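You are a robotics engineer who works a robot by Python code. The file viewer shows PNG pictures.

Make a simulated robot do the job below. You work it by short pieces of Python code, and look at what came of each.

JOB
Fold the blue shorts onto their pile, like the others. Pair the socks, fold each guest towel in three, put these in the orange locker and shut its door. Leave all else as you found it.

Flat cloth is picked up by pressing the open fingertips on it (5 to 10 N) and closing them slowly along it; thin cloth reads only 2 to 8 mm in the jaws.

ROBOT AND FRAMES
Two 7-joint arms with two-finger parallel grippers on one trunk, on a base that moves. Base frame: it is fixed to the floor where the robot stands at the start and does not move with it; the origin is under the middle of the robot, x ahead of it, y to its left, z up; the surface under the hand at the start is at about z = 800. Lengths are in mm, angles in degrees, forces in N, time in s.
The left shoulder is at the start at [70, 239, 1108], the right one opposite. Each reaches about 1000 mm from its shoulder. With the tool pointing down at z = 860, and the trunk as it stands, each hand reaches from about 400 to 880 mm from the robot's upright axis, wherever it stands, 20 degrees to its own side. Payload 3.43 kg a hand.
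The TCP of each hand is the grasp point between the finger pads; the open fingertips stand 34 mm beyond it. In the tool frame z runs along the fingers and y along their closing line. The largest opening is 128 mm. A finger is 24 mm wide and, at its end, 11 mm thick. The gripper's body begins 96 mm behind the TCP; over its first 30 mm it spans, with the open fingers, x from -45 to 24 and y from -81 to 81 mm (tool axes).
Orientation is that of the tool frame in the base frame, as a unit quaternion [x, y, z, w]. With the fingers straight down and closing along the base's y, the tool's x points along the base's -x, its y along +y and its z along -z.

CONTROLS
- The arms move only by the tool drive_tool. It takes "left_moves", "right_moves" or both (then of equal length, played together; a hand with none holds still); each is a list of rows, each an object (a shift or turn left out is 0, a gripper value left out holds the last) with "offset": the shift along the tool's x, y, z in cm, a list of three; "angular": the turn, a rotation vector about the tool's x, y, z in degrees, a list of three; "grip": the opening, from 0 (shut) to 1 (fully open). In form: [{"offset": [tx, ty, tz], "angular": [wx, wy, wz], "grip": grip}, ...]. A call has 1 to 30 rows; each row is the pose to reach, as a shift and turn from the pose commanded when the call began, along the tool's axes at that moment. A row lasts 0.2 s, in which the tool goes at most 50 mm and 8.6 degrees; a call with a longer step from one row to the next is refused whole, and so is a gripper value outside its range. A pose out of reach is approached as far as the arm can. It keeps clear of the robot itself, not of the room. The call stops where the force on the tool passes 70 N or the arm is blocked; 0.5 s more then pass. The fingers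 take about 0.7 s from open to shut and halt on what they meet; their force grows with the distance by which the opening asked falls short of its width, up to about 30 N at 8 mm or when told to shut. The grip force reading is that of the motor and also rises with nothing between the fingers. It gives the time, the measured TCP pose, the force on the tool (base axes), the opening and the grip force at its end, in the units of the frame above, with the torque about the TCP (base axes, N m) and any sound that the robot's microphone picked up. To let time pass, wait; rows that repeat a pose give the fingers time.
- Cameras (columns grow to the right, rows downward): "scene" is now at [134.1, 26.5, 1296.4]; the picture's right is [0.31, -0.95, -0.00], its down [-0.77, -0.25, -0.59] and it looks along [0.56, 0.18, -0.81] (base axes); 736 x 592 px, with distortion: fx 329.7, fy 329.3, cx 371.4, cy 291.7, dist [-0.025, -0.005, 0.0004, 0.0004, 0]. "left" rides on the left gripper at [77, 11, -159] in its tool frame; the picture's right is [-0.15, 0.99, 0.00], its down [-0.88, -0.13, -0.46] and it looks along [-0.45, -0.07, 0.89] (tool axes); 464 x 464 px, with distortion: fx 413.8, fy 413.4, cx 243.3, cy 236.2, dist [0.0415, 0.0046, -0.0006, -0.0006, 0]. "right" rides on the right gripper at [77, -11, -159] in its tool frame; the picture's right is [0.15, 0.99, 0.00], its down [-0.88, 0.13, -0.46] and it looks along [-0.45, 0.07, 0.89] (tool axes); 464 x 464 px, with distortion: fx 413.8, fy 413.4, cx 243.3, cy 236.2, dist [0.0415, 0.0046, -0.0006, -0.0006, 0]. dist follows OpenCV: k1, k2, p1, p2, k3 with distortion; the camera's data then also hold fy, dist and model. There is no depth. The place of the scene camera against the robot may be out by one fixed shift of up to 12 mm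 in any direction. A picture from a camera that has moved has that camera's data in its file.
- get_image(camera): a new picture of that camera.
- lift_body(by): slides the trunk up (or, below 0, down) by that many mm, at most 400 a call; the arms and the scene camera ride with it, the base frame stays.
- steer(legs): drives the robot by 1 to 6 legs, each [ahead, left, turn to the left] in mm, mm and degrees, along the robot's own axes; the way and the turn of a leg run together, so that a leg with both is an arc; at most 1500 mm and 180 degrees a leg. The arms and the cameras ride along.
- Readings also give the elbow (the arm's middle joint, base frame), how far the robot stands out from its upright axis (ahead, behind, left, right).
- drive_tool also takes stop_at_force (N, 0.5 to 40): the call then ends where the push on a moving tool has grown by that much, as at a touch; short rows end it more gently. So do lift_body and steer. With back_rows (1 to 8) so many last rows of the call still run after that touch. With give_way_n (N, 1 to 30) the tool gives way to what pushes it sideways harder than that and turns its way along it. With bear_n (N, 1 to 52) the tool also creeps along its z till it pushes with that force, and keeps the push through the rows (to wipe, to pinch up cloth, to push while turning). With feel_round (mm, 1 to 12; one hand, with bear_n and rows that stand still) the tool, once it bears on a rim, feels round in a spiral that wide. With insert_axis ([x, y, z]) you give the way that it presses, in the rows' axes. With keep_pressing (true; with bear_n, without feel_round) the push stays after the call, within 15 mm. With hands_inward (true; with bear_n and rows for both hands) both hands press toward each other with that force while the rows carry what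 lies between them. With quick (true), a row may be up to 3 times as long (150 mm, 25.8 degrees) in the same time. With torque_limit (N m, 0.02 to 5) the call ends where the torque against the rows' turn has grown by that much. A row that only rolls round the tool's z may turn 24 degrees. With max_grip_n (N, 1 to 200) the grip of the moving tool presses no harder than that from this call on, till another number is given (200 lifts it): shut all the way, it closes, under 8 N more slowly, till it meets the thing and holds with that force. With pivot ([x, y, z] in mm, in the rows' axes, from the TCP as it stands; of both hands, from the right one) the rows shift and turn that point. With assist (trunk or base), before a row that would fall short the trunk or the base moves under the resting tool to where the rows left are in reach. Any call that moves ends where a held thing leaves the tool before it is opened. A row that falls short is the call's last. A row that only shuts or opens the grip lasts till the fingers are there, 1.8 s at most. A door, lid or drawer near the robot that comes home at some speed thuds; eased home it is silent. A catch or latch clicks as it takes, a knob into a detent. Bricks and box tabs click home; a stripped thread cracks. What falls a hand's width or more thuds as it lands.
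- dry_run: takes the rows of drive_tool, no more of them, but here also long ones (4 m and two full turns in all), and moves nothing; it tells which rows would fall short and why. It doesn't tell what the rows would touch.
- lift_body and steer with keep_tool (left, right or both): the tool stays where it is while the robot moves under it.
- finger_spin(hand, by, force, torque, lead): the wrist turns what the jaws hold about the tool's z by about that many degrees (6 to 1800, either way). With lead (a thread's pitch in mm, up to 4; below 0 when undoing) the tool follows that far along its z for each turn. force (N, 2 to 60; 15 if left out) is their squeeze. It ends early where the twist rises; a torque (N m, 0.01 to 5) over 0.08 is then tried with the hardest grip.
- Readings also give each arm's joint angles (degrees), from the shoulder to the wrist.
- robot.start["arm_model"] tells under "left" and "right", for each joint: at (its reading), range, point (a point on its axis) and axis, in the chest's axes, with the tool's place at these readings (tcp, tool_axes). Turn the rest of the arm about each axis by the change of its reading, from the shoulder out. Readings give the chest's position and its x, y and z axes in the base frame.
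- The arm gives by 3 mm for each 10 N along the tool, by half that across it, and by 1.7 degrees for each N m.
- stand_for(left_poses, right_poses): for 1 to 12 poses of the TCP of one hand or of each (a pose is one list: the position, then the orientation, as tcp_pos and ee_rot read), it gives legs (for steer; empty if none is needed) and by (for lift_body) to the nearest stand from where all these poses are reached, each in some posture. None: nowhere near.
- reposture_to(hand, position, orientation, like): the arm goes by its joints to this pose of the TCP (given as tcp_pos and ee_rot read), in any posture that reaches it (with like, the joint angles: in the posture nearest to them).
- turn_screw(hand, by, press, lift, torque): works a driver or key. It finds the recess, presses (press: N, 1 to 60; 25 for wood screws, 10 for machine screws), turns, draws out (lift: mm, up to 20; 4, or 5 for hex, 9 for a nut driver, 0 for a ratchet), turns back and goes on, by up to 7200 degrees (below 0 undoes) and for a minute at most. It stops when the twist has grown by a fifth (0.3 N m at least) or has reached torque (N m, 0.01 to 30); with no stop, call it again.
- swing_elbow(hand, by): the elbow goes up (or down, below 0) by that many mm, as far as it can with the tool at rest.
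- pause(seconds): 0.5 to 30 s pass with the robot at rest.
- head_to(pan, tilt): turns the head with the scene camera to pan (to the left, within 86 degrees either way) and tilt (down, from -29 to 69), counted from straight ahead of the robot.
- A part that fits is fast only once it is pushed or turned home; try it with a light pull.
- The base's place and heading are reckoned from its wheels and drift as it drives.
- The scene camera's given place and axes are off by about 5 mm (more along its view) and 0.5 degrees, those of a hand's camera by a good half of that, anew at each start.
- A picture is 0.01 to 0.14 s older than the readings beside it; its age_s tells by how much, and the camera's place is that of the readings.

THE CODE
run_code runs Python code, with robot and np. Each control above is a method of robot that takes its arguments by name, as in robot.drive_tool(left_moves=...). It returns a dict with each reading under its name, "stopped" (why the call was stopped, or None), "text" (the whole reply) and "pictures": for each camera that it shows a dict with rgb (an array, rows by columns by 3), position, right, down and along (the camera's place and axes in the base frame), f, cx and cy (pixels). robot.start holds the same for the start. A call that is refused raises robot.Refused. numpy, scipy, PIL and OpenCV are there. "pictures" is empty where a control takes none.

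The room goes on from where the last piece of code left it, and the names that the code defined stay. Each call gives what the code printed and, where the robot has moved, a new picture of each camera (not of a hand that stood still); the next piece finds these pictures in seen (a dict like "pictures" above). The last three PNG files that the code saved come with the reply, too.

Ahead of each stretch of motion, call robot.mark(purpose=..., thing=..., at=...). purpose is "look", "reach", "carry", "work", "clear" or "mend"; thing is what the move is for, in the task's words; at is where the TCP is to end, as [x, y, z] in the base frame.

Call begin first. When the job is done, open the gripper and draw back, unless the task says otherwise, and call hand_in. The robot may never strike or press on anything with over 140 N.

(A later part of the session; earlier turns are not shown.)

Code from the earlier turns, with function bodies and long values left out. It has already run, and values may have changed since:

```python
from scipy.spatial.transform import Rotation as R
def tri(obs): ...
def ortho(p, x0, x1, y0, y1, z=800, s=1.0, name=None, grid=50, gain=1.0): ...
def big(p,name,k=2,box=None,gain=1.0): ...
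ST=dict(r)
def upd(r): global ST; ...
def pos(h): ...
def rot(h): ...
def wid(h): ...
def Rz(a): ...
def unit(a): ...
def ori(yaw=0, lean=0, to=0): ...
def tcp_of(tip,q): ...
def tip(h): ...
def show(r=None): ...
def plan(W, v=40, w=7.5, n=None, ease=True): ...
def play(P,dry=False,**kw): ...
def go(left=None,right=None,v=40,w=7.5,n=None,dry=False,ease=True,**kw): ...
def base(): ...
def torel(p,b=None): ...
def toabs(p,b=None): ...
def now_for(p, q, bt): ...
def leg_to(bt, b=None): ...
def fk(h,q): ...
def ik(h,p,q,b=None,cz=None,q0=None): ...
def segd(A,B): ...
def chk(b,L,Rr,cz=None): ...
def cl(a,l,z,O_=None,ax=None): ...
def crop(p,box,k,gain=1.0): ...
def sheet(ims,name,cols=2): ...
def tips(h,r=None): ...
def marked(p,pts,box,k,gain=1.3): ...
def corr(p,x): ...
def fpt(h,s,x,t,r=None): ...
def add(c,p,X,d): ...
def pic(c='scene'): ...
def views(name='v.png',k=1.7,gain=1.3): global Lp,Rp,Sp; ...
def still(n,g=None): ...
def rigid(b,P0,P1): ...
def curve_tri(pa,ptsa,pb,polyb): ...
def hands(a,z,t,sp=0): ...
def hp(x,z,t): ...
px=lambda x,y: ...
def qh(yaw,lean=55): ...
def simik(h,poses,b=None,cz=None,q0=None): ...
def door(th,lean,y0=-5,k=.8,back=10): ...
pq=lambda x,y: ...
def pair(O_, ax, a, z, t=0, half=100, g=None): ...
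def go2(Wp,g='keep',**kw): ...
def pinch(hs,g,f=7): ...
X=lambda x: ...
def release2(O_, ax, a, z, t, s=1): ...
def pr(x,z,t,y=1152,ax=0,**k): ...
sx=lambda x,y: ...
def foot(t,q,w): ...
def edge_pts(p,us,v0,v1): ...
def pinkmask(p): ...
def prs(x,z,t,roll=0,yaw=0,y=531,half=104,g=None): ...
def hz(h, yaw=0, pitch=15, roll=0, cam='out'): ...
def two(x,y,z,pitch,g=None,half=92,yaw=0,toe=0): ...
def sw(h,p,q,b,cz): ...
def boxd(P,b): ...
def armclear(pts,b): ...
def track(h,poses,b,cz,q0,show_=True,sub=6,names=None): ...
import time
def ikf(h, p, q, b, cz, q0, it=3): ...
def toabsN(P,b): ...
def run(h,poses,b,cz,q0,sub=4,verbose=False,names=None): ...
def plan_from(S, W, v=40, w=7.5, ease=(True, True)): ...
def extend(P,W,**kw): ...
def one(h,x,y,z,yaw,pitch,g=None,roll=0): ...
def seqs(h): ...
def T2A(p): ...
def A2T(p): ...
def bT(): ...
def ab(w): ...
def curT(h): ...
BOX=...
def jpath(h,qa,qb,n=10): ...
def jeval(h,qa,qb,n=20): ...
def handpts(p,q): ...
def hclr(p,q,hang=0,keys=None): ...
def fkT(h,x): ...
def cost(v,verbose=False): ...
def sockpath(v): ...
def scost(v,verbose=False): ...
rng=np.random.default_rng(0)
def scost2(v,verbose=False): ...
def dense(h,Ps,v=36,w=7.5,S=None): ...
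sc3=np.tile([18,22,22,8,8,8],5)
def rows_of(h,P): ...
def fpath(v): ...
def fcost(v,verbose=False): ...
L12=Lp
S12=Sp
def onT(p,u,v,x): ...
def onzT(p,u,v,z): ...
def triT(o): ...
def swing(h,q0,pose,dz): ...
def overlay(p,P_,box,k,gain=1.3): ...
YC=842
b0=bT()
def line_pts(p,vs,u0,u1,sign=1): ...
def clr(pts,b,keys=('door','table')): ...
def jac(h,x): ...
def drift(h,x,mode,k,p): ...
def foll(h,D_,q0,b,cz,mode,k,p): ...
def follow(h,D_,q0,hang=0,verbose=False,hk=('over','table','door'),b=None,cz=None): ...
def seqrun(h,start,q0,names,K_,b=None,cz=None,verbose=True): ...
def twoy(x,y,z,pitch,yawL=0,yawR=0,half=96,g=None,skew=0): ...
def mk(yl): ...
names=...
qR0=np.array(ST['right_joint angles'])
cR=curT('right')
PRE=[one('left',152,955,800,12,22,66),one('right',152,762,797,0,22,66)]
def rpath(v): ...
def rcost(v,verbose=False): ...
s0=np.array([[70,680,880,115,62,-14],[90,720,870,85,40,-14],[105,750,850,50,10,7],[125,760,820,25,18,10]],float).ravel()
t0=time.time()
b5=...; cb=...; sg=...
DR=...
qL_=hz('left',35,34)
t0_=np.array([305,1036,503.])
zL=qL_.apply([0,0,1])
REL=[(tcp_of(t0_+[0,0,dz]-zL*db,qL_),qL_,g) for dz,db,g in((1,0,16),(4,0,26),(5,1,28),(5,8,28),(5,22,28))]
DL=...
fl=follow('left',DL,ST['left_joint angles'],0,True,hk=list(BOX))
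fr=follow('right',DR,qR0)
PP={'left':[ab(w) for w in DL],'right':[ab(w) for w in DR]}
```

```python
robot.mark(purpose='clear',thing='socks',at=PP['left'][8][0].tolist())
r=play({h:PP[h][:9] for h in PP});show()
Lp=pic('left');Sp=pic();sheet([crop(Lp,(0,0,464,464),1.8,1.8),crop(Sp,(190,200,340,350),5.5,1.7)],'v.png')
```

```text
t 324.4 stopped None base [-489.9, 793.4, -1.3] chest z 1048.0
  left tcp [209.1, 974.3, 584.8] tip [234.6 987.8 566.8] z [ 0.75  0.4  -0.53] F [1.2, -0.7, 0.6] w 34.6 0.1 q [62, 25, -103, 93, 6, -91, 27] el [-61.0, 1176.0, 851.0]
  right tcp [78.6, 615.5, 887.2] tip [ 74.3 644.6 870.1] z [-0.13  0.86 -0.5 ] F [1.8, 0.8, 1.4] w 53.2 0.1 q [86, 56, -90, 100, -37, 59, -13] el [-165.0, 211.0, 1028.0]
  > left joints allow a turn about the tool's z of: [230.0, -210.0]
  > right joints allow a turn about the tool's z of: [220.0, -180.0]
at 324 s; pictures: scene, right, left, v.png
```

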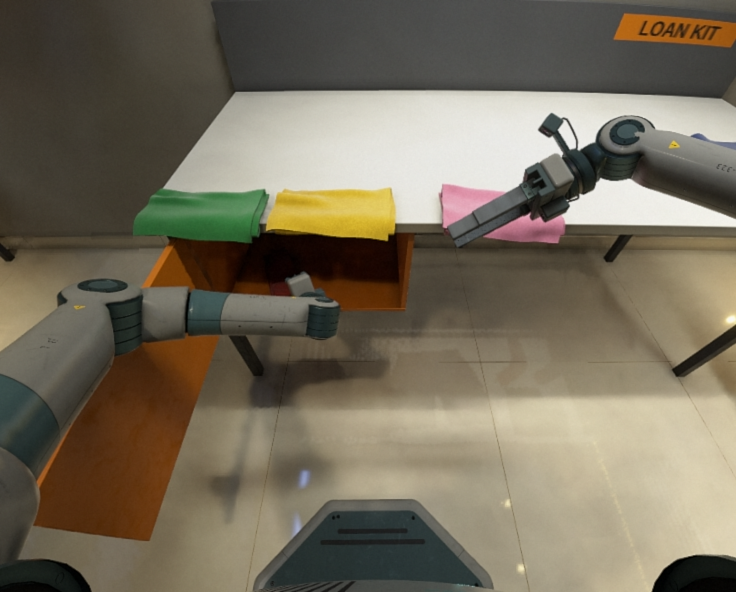

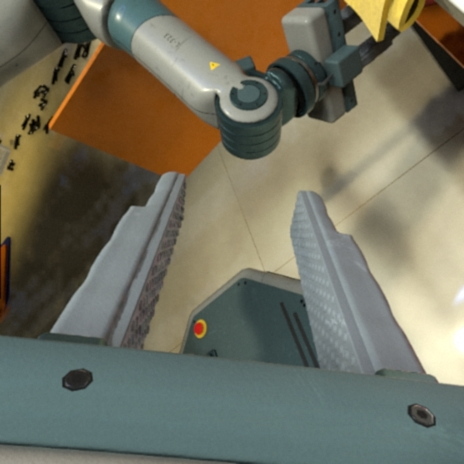

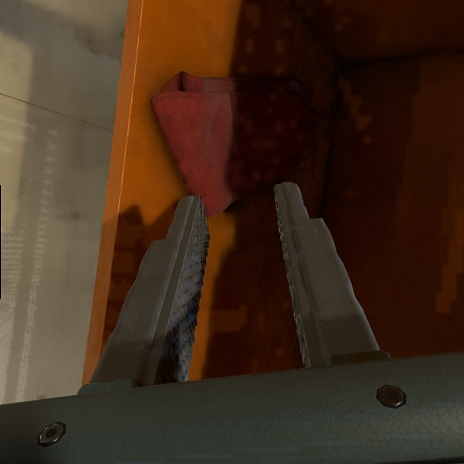

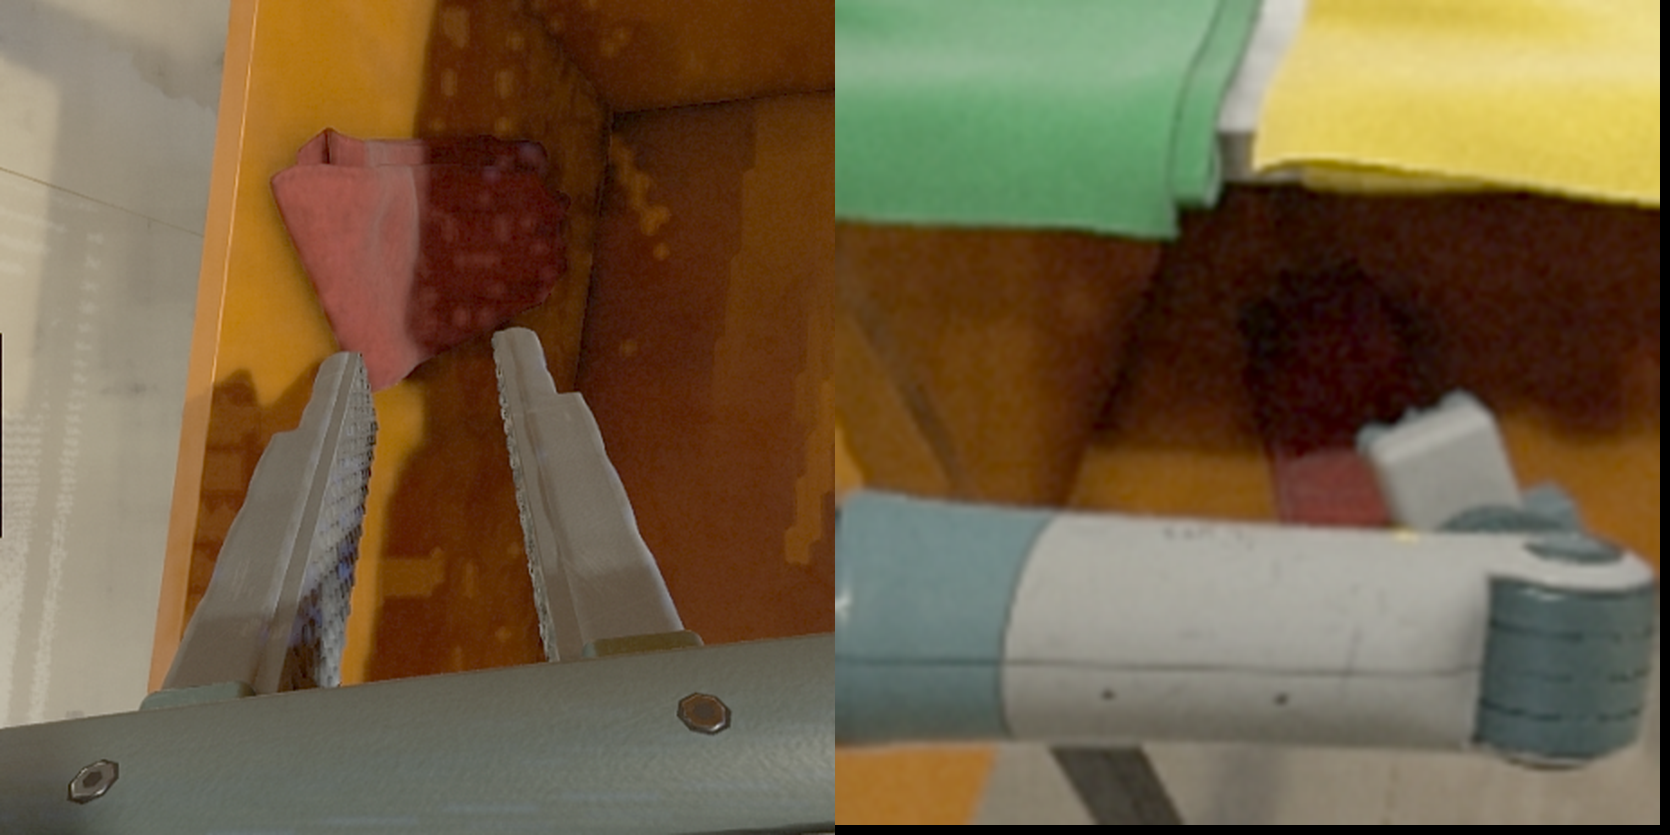

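```python
print('socks',[onzT(Lp,u,v,z).round() for u,v,z in[(150,99,492),(183,71,495),(208,216,490),(302,80,492),(315,112,492),(303,167,490)]])
fr=follow('right',DR[9:],ST['right_joint angles'],0,True);print(np.round(fr[:4],1))
PQ={h:PP[h][9:] for h in PP}
t1=robot.dry_run(left_moves=rows_of('left',PQ['left']),right_moves=rows_of('right',PQ['right']))['text'];print(t1)
if 'every row is in reach' in t1 and fr[4][-1,5]<0:
    robot.mark(purpose='reach',thing='yellow guest towel',at=PQ['left'][-1][0].tolist())
    r=play(PQ);show()
    Lp=pic('left');Rp=pic('right');Sp=pic()
    sheet([crop(Lp,(0,0,464,464),1.8,1.3).rotate(90),crop(Rp,(0,0,464,464),1.8,1.3).rotate(-90)],'v.png')
```

```text
socks [array([ 237., 1048.,  492.]), array([ 258., 1072.,  495.]), array([309., 986., 490.]), array([ 426., 1128.,  492.]), array([ 465., 1110.,  492.]), array([ 459., 1051.,  490.])]
0 [ 98. 660. 858.] 0.0 [82, 56, -90, 101, -36, 50, -11] el [-135.  197. 1013.] 124 33
1 [108. 684. 846.] 0.0 [78, 55, -90, 104, -35, 40, -10] el [-135.  199.  997.] 111 19
2 [116. 700. 837.] 0.0 [75, 55, -90, 107, -35, 30, -7] el [-138.  199.  984.] 106 28
3 [123. 711. 830.] 0.0 [74, 55, -92, 111, -35, 20, -4] el [-141.  199.  976.] 108 40
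4 [130. 721. 823.] 0.0 [73, 55, -94, 114, -36, 8, -1] el [-140.  201.  971.] 113 35
5 [135. 730. 817.] 0.0 [74, 54, -98, 117, -36, -4, 2] el [-134.  206.  969.] 122 31
6 [140. 737. 812.] 0.0 [74, 52, -102, 121, -34, -16, 3] el [-124.  215.  967.] 132 29
7 [143. 743. 809.] 0.1 [75, 49, -106, 124, -29, -29, 3] el [-110.  228.  967.] 144 27
8 [146. 748. 806.] 0.1 [76, 46, -107, 127, -23, -42, 1] el [-93. 246. 964.] 157 25
9 [148. 753. 803.] 0.0 [75, 42, -107, 129, -19, -54, 1] el [-77. 269. 956.] 168 22
10 [149. 757. 801.] 0.0 [74, 38, -105, 131, -14, -66, 1] el [-61. 295. 944.] 177 21
11 [151. 759. 799.] 0.0 [72, 33, -103, 131, -10, -77, 2] el [-46. 325. 932.] 184 20
12 [152. 761. 798.] 0.0 [71, 28, -101, 131, -7, -88, 3] el [-33. 358. 920.] 190 19
13 [152. 762. 797.] 0.0 [70, 23, -99, 129, -4, -98, 4] el [-23. 394. 909.] 194 20
14 [152. 762. 797.] 0.0 [69, 19, -97, 127, -2, -106, 5] el [-17. 422. 901.] 195 21
15 [152. 762. 797.] 0.0 [69, 18, -96, 126, -1, -109, 5] el [-15. 434. 897.] 195 21
[1.000e-01 1.059e+02 1.930e+01 6.200e+00]
every row is in reach
t 328.9 stopped None base [-489.9, 793.4, -1.3] chest z 1048.8
  left tcp [120.3, 953.2, 812.5] tip [151.3 958.5 799.5] z [ 0.91  0.16 -0.38] F [0.8, -0.3, 0.0] w 65.5 0.2 q [77, 35, -104, 134, 4, -108, 17] el [-52.0, 1246.0, 961.0]
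  right tcp [112.2, 765.7, 809.7] tip [143.8 764.6 797.1] z [ 0.93 -0.03 -0.37] F [2.4, -0.9, 2.4] w 65.5 0.1 q [69, 18, -95, 126, -1, -109, 4] el [-39.0, 442.0, 895.0]
  > left joints allow a turn about the tool's z of: [230.0, -250.0]
  > right joints allow a turn about the tool's z of: [190.0, -240.0]
at 329 s; pictures: scene, right, left, v.png
```

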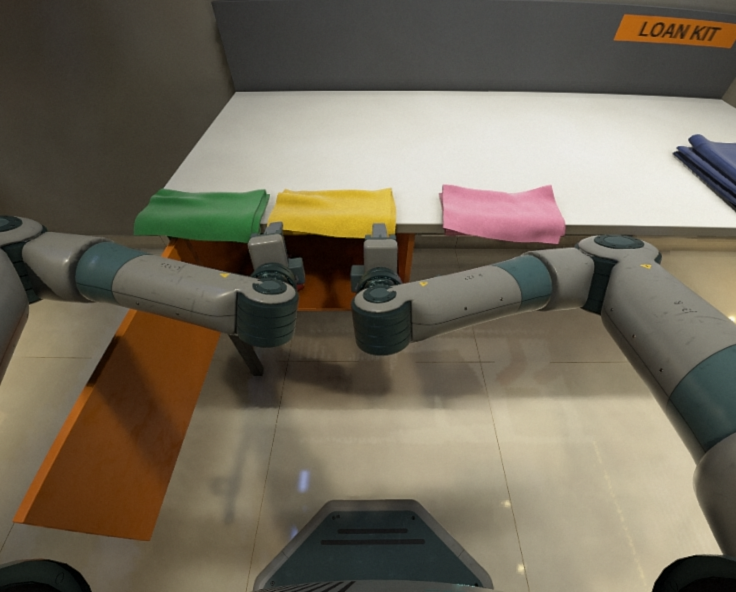

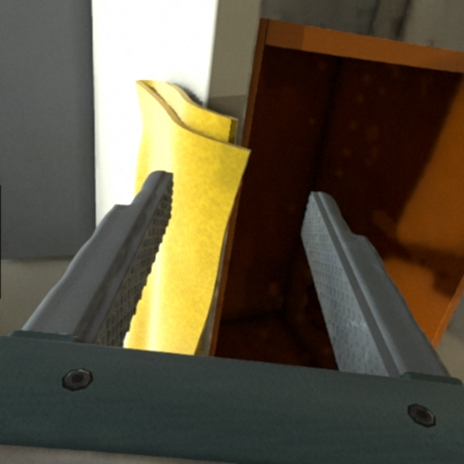

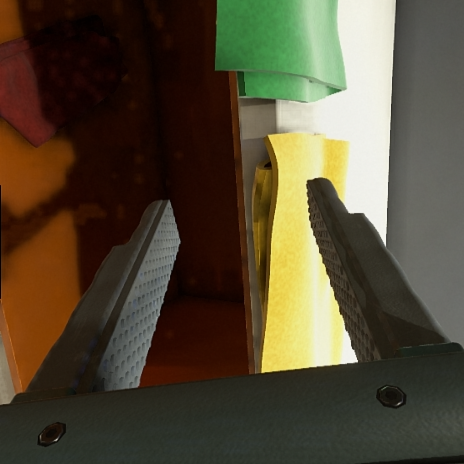

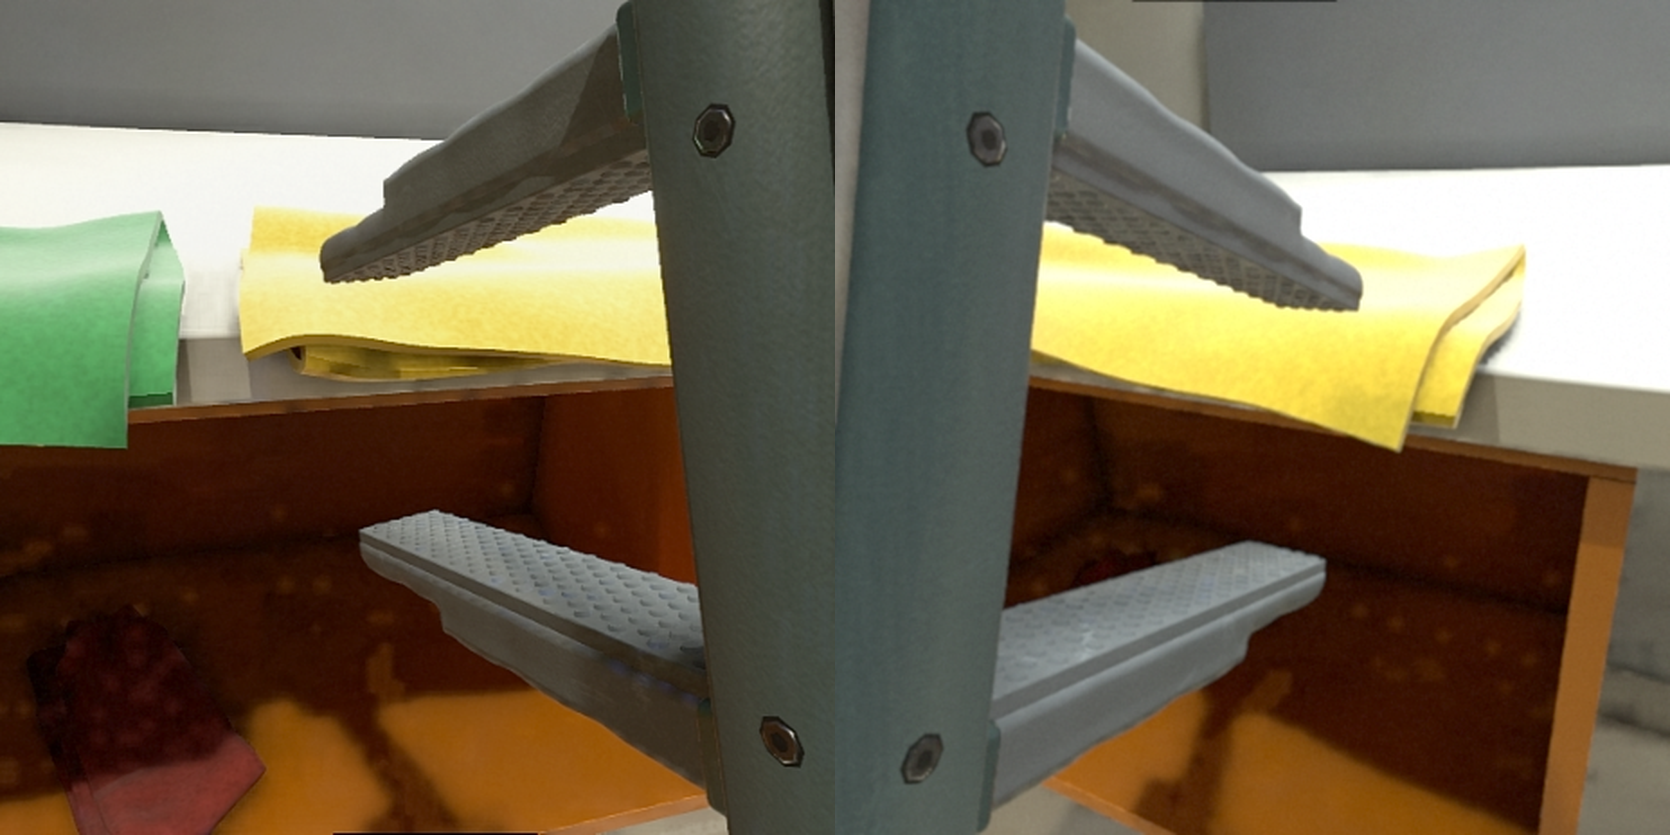

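```python
L14,R14,S14=Lp,Rp,Sp
print('edge R',[onzT(Rp,u,v,800).round(1) for u,v in[(216,5),(208.5,95)]],'edge L',[onzT(Lp,u,v,800).round(1) for u,v in[(275.5,105),(276,130)]])
print('slab bottom R',[onzT(Rp,u,v,770).round(1) for u,v in[(261,5),(247,110)]],'L',[onzT(Lp,u,v,770).round(1) for u,v in[(238,75),(241,140)]])
print('top R',triT([(Rp,250,150),(L12,309.5,310)]),triT([(Rp,250,150),(S12,387.5,261)]))
print('top L',triT([(Lp,266,135),(L12,336,79)]),triT([(Lp,266,135),(S12,273.3,250.8)]))
print('loop L',triT([(Lp,256,169),(L12,329,110)]))
print('loop R',triT([(Rp,236,119),(S12,393.5,254.5)]))
print('green top R',triT([(Lp,215,70.5),(L12,272.5,10)]),'loop',triT([(Lp,239,97),(L12,304,34)]))
print('wall',[onT(Rp,u,v,237).round() for u,v in[(268,19),(268,46),(463,48),(463,76)]])
```

```text
edge R [array([213.6, 679.4, 800. ]), array([210.6, 722.5, 800. ])] edge L [array([ 208.1, 1007.1,  800. ]), array([207.3, 993.3, 800. ])]
slab bottom R [array([226. , 675.1, 770. ]), array([223.5, 731.2, 770. ])] L [array([ 225.6, 1026.9,  770. ]), array([223.9, 987.6, 770. ])]
top R (array([181.3, 743.7, 783.2]), array([0.1, 0.1])) (array([171.9, 741.3, 787.3]), array([0.5, 0.5]))
top L (array([186.5, 991.7, 801.6]), array([0.1, 0.1])) (array([190.3, 990.9, 799.4]), array([0.9, 0.9]))
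loop L (array([185.6, 974.2, 797.1]), array([1.9, 1.9]))
loop R (array([186.6, 728.7, 791.9]), array([0.4, 0.4]))
green top R (array([ 178.4, 1025.5,  778. ]), array([0., 0.])) loop (array([ 185.9, 1012. ,  787.6]), array([0.2, 0.2]))
wall [array([237., 681., 759.]), array([237., 695., 757.]), array([237., 678., 600.]), array([237., 697., 590.])]
at 329 s; pictures: none, as the robot has not moved
```

```python
def gr(yL,yR,xL,xR,zL,zR,yawL=12,yawR=0,pitch=22,z1=807):
    f=lambda dx,dz,g:[ab(one('left',xL+dx,yL,zL+dz*(z1-zL),yawL,pitch,g)),ab(one('right',xR+dx,yR,zR+dz*(z1-zR),yawR,pitch,g))]
    return f
def rowsP(Wp): return {'left':[w[0] for w in Wp],'right':[w[1] for w in Wp]}
f=gr(957,760,210,211,799,797)
Wg=[f(-48,0,66),f(-26,0,66),f(-8,0,64),f(-1,.2,54),f(0,.55,36),f(0,.85,18),f(0,1,0),f(0,1,0)]
robot.mark(purpose='reach',thing='yellow guest towel',at=Wg[-1][0][0].tolist())
r=play(rowsP(Wg));show()
def hv(name='v.png',gain=1.3):
    global Lp,Rp,Sp
    Lp=pic('left');Rp=pic('right');Sp=pic()
    sheet([crop(Lp,(0,0,464,464),1.8,gain).rotate(90),crop(Rp,(0,0,464,464),1.8,gain).rotate(-90)],name)
hv()
```

```text
t 331.5 stopped None base [-489.9, 793.4, -1.3] chest z 1049.2
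  left tcp [177.5, 951.7, 819.9] tip [208.6 957.3 807.3] z [ 0.91  0.16 -0.37] F [1.0, -0.6, 1.6] w 14.7 27.6 q [80, 35, -103, 126, 6, -100, 15] el [-48.0, 1244.0, 978.0]
  right tcp [171.4, 761.3, 819.7] tip [202.8 760.2 806.8] z [ 0.92 -0.03 -0.38] F [2.6, 0.3, 3.7] w 13.6 30.1 q [71, 20, -92, 119, 3, -100, 2] el [-35.0, 431.0, 916.0]
  > left joints allow a turn about the tool's z of: [230.0, -250.0]
  > right joints allow a turn about the tool's z of: [190.0, -230.0]
at 331 s; pictures: scene, right, left, v.png
```

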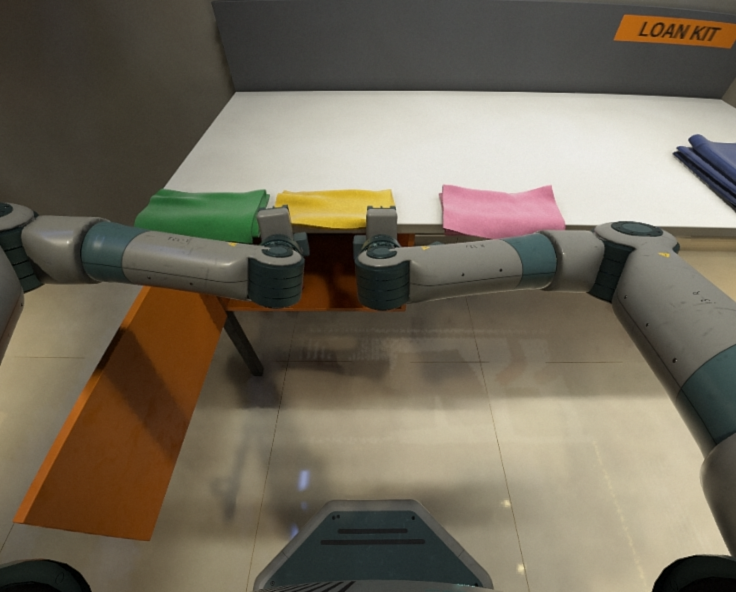

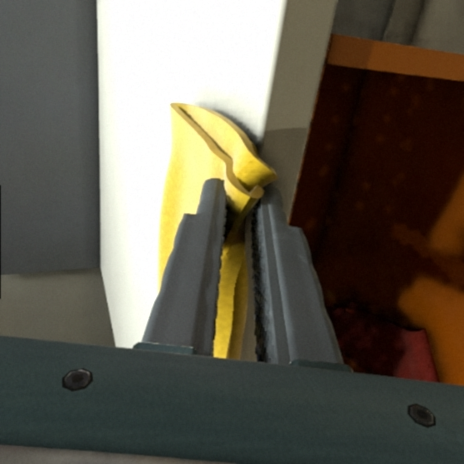

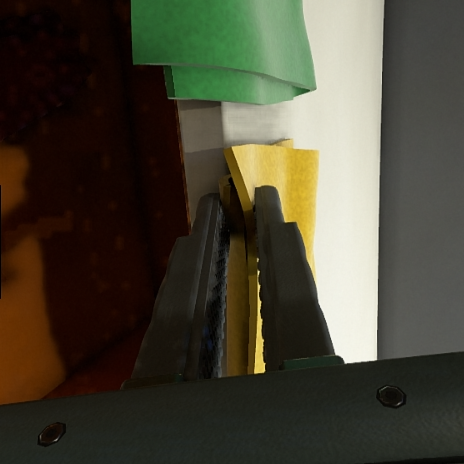

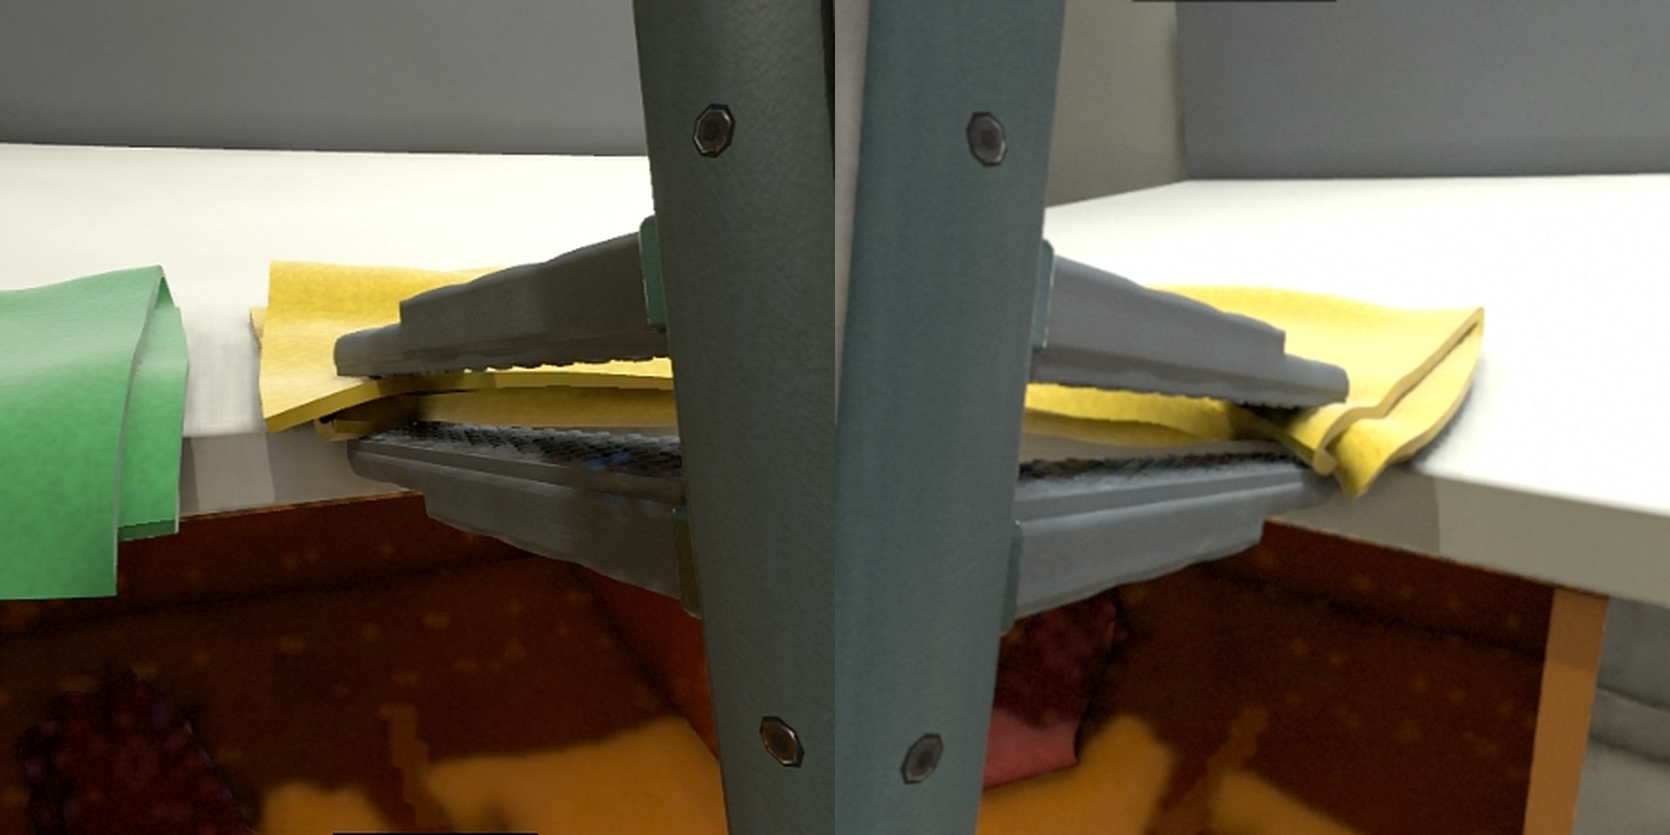

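```python
sheet([crop(Lp,(180,120,330,290),5.5,1.7).rotate(90,expand=True),crop(Rp,(160,90,310,270),5.5,1.5).rotate(-90,expand=True)],'a.png')
```

```text
at 331 s; pictures: a.png
```

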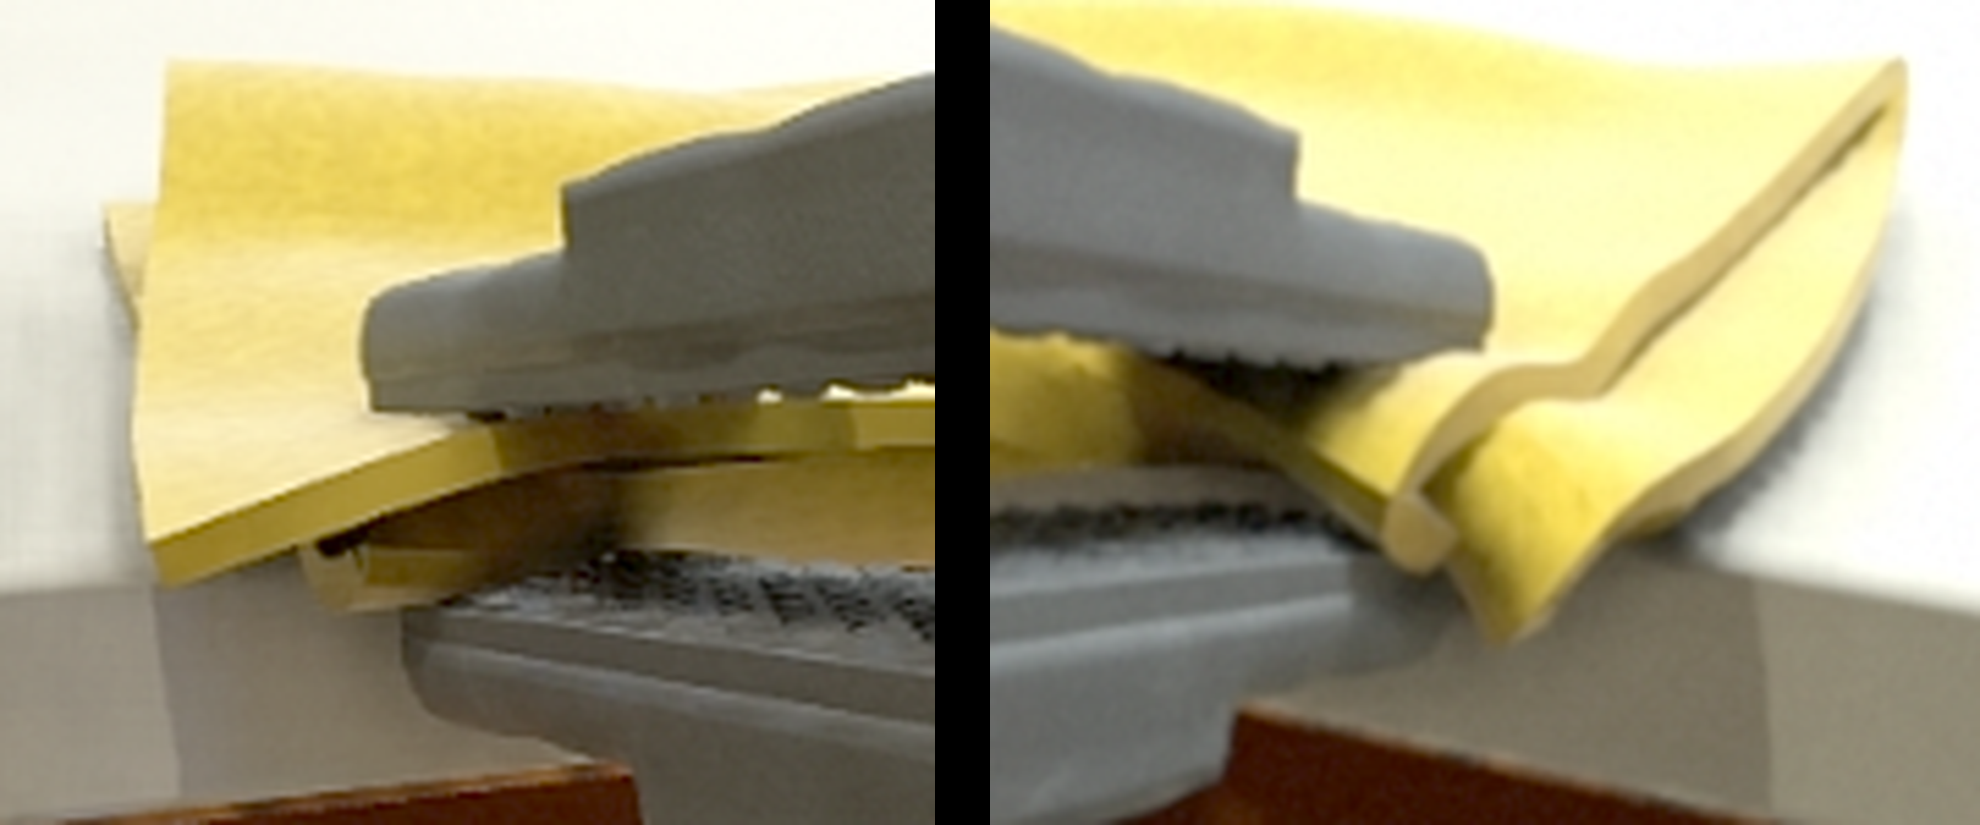

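```python
def car(x,y,z,pitch,g=0,half=98.5,yawL=12,yawR=0,skew=0):
    return [one('left',x+skew,y+half,z,yawL,pitch,g),one('right',x-skew,y-half,z,yawR,pitch,g)]
def plan2(Wp,v=32,w=7.5,S=None,ease=(True,True)):
    S=S or {h:(*curT(h),None) for h in('left','right')}
    return plan_from(S,rowsP(Wp),v=v,w=w,ease=ease)
def check(PT,hk=None,verbose=False):
    o={h:follow(h,PT[h],ST[h+'_joint angles'],0,verbose,hk=hk or list(BOX)) for h in PT}
    for h in o: print(h,'err,arm,hand,joint',np.round(o[h][:4],1),o[h][4][-1].round())
    if len(o)==2: print('rows',len(PT['left']),'apart',round(min(segd(fk('left',a)[0],fk('right',b_)[0]) for a,b_ in zip(o['left'][4],o['right'][4]))))
    PA={h:[ab(w) for w in PT[h]] for h in PT};N=len(next(iter(PA.values())));k=np.unique(np.linspace(0,N-1,min(N,30)).round().astype(int))
    t=robot.dry_run(**{h+'_moves':rows_of(h,[PA[h][i] for i in k]) for h in PA})['text'];print(t)
    return PA,'every row is in reach' in t and all(o[h][1]>10 for h in o)
YC=840
PT=plan2([car(204,858,845,26),car(182,856,888,32),car(160,852,880,32),car(156,846,790,25),car(168,YC,680,16),car(196,YC,618,11)],v=28)
for h in PT: PT[h]=[(p,q,0) for p,q,_ in PT[h]]
PA,ok=check(PT,hk=['door','lockR','lockL','ceil','floor'])
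if ok:
    robot.mark(purpose='carry',thing='yellow guest towel',at=PA['left'][-1][0].tolist())
    r=play(PA);show();hv();big(Sp,'s.png',4,box=(220,200,460,400),gain=1.4)
```

```text
left err,arm,hand,joint [ 0.  26.9 43.2  8.7] [  63.   25. -120.  103.  -20.  -99.   33.]
right err,arm,hand,joint [  0.  146.6  44.5   5.4] [  58.   17. -114.   99.  -25.  -93.   24.]
rows 17 apart 142
every row is in reach
t 335.4 stopped None base [-490.0, 793.4, -1.3] chest z 1049.1
  left tcp [160.4, 933.3, 624.6] tip [193.2 939.1 618. ] z [ 0.97  0.17 -0.19] F [1.2, -0.5, 1.5] w 12.2 28.1 q [63, 25, -119, 104, -20, -99, 32] el [-62.0, 1179.0, 852.0]
  right tcp [154.1, 744.4, 624.3] tip [187.5 743.3 617.8] z [ 0.98 -0.03 -0.19] F [3.0, -1.2, 3.3] w 12.9 28.8 q [56, 18, -110, 100, -28, -91, 21] el [-86.0, 443.0, 808.0]
  > left joints allow a turn about the tool's z of: [230.0, -220.0]
  > right joints allow a turn about the tool's z of: [210.0, -230.0]
at 337 s; pictures: scene, right, left, v.png, s.png
```

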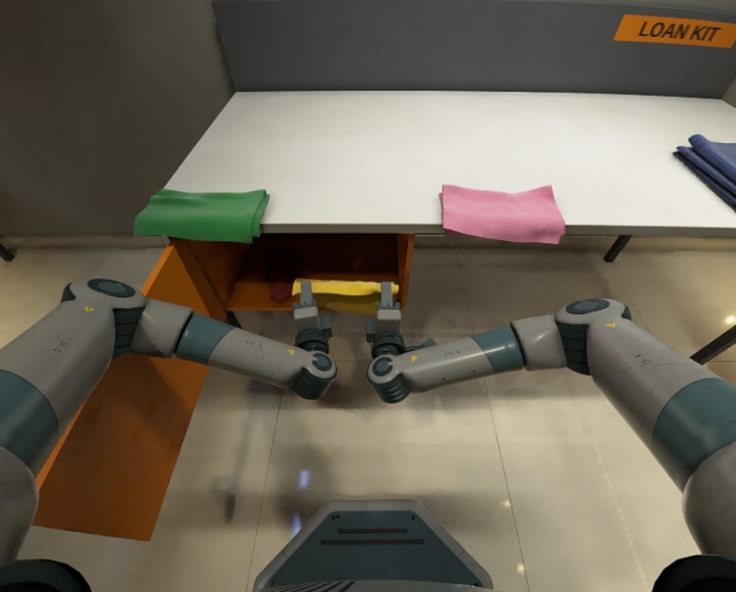

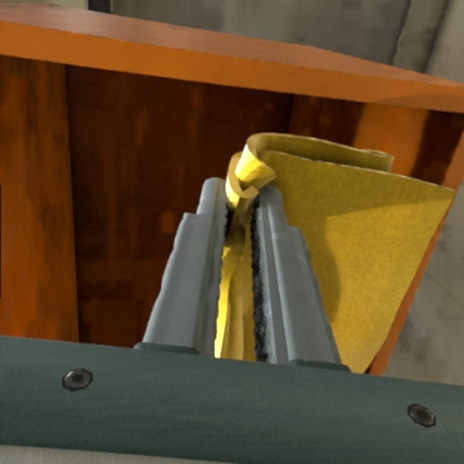

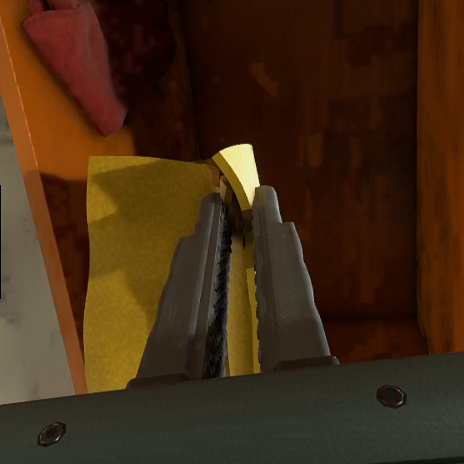

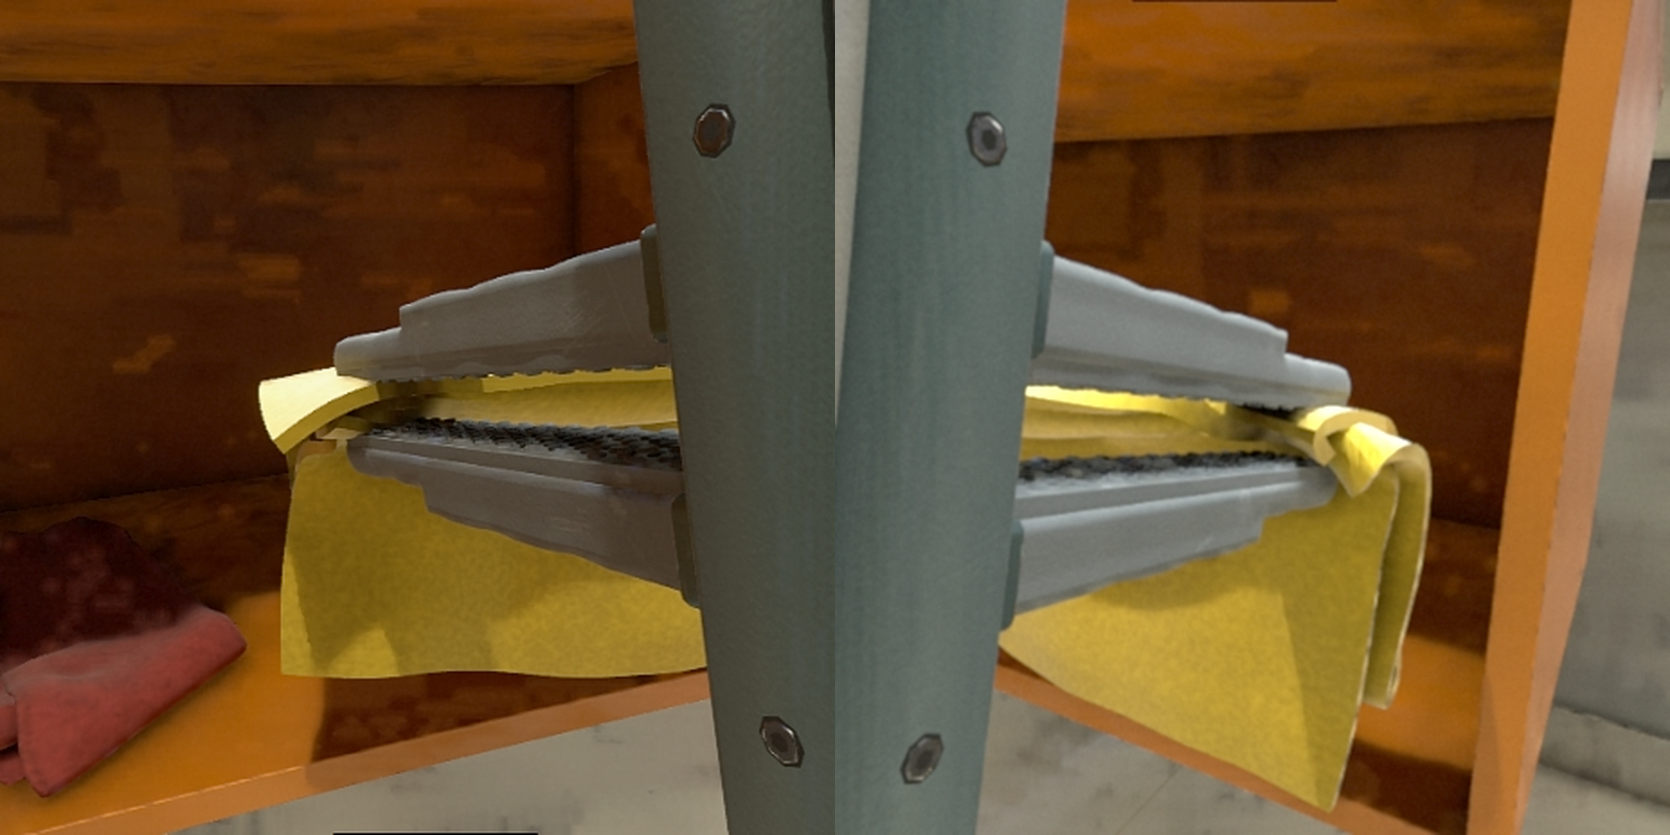

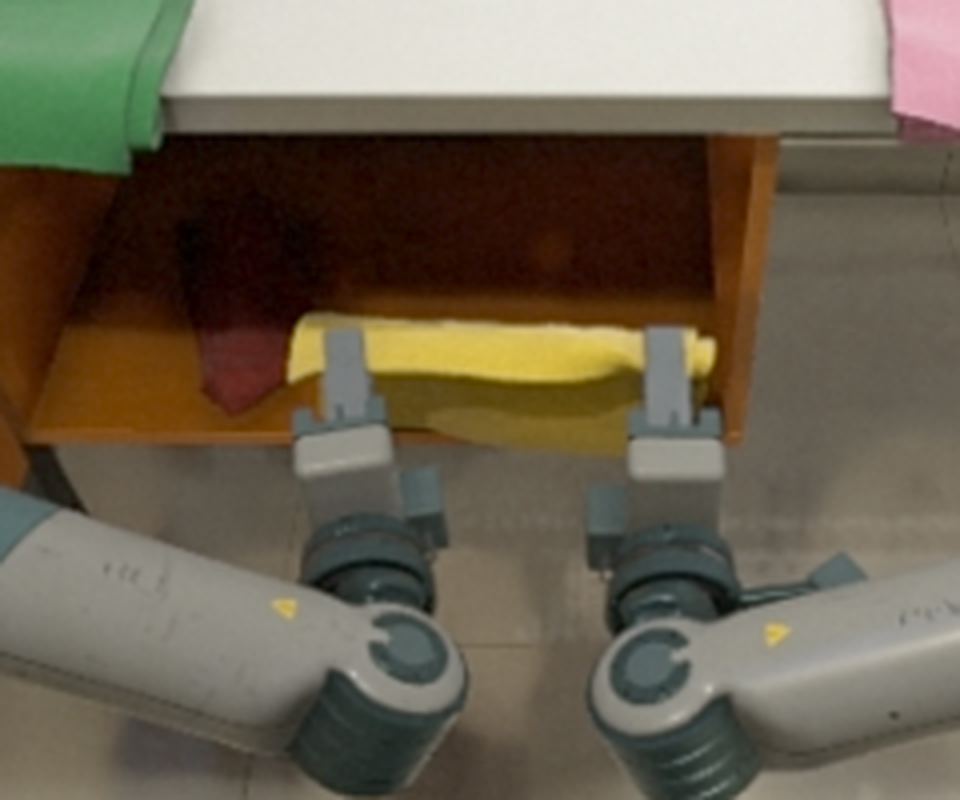

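```python
for x in(195,205,215,225): print(x,'L',onT(Lp,89,156,x).round(),'R',onT(Rp,456,190,x).round(),'crease R',onT(Rp,392,165,x+20).round(),'scene',[onT(Sp,220+u/4,200+v/4,x).round() for u,v in[(390,425),(500,447),(620,457)]])
print('sock corner',triT([(Lp,21,21),(Sp,278,303.3)]),'right corner',triT([(Lp,104,136),(L14,38,147)]))
print('floor edge',[onT(Lp,u,v,237).round(1) for u,v in[(3,40),(82,325)]],[onT(Rp,u,v,237).round(1) for u,v in[(455,190),(370,370)]])
print('wall inner',[onT(Rp,u,v,237).round() for u,v in[(10,56),(240,87),(450,110)]])
```

```text
195 L [195. 973. 542.] R [195. 727. 503.] crease R [215. 722. 531.] scene [array([195., 920., 538.]), array([195., 849., 514.]), array([195., 767., 503.])]
205 L [205. 973. 535.] R [205. 730. 494.] crease R [225. 725. 525.] scene [array([205., 923., 525.]), array([205., 850., 501.]), array([205., 767., 490.])]
215 L [215. 972. 529.] R [215. 733. 486.] crease R [235. 727. 518.] scene [array([215., 926., 512.]), array([215., 852., 487.]), array([215., 767., 476.])]
225 L [225. 972. 522.] R [225. 737. 477.] crease R [245. 730. 512.] scene [array([225., 929., 499.]), array([225., 853., 473.]), array([225., 767., 462.])]
sock corner (array([ 251.3, 1052.5,  477.9]), array([2.1, 2.1])) right corner (array([319.7, 983.2, 477.7]), array([0.2, 0.2]))
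floor edge [array([ 237. , 1042.1,  474.5]), array([237. , 855.4, 482.2])] [array([237. , 741.1, 467. ]), array([237. , 900.1, 478.6])]
wall inner [array([237., 694., 724.]), array([237., 694., 617.]), array([237., 693., 492.])]
at 337 s; pictures: none, as the robot has not moved
```

```python
BOX['lockR']=((237,678,465),(760,694,770))
PT=plan2([car(300,YC,616,9),car(402,YC,612,8),car(396,YC,594,9),car(350,YC,546,17),car(306,YC,509,25),car(288,YC,498,28)],v=24)
for h in PT: PT[h]=[(p,q,0) for p,q,_ in PT[h]]
PA,ok=check(PT)
print([ (p+q.apply([0,0,34])).round().tolist() for p,q,_ in PT['left']])
if ok:
    robot.mark(purpose='carry',thing='yellow guest towel',at=PA['left'][-1][0].tolist())
    r=play(PA);show();hv(gain=1.6);big(Sp,'s.png',4,box=(220,200,460,400),gain=1.5)
```

```text
left err,arm,hand,joint [ 0.  22.   4.1 17.5] [  60.   20. -113.   76.   -6.  -68.   31.]
right err,arm,hand,joint [ 0.  78.   3.1 25.1] [  56.   12. -106.   72.  -10.  -63.   21.]
rows 18 apart 141
every row is in reach
[[203.0, 938.0, 618.0], [221.0, 938.0, 618.0], [243.0, 938.0, 617.0], [265.0, 938.0, 617.0], [287.0, 938.0, 616.0], [310.0, 939.0, 616.0], [338.0, 939.0, 615.0], [367.0, 939.0, 615.0], [390.0, 938.0, 614.0], [402.0, 938.0, 612.0], [396.0, 938.0, 594.0], [383.0, 938.0, 576.0], [365.0, 938.0, 559.0], [347.0, 938.0, 543.0], [330.0, 938.0, 527.0], [311.0, 939.0, 513.0], [295.0, 938.0, 502.0], [288.0, 938.0, 498.0]]
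t 341.3 stopped None base [-489.9, 793.4, -1.3] chest z 1050.2
  left tcp [256.4, 930.8, 514.3] tip [286.  935.9 498.5] z [ 0.87  0.15 -0.47] F [1.0, -0.3, 0.8] w 12.2 28.8 q [61, 19, -115, 77, -5, -69, 32] el [-55.0, 1138.0, 840.0]
  right tcp [248.8, 740.6, 513.7] tip [278.9 739.5 497.9] z [ 0.88 -0.03 -0.47] F [2.5, -0.4, 2.6] w 12.2 26.8 q [56, 12, -107, 73, -10, -64, 22] el [-76.0, 486.0, 808.0]
  > left joints allow a turn about the tool's z of: [220.0, -220.0]
  > right joints allow a turn about the tool's z of: [210.0, -220.0]
at 341 s; pictures: scene, right, left, v.png, s.png
```

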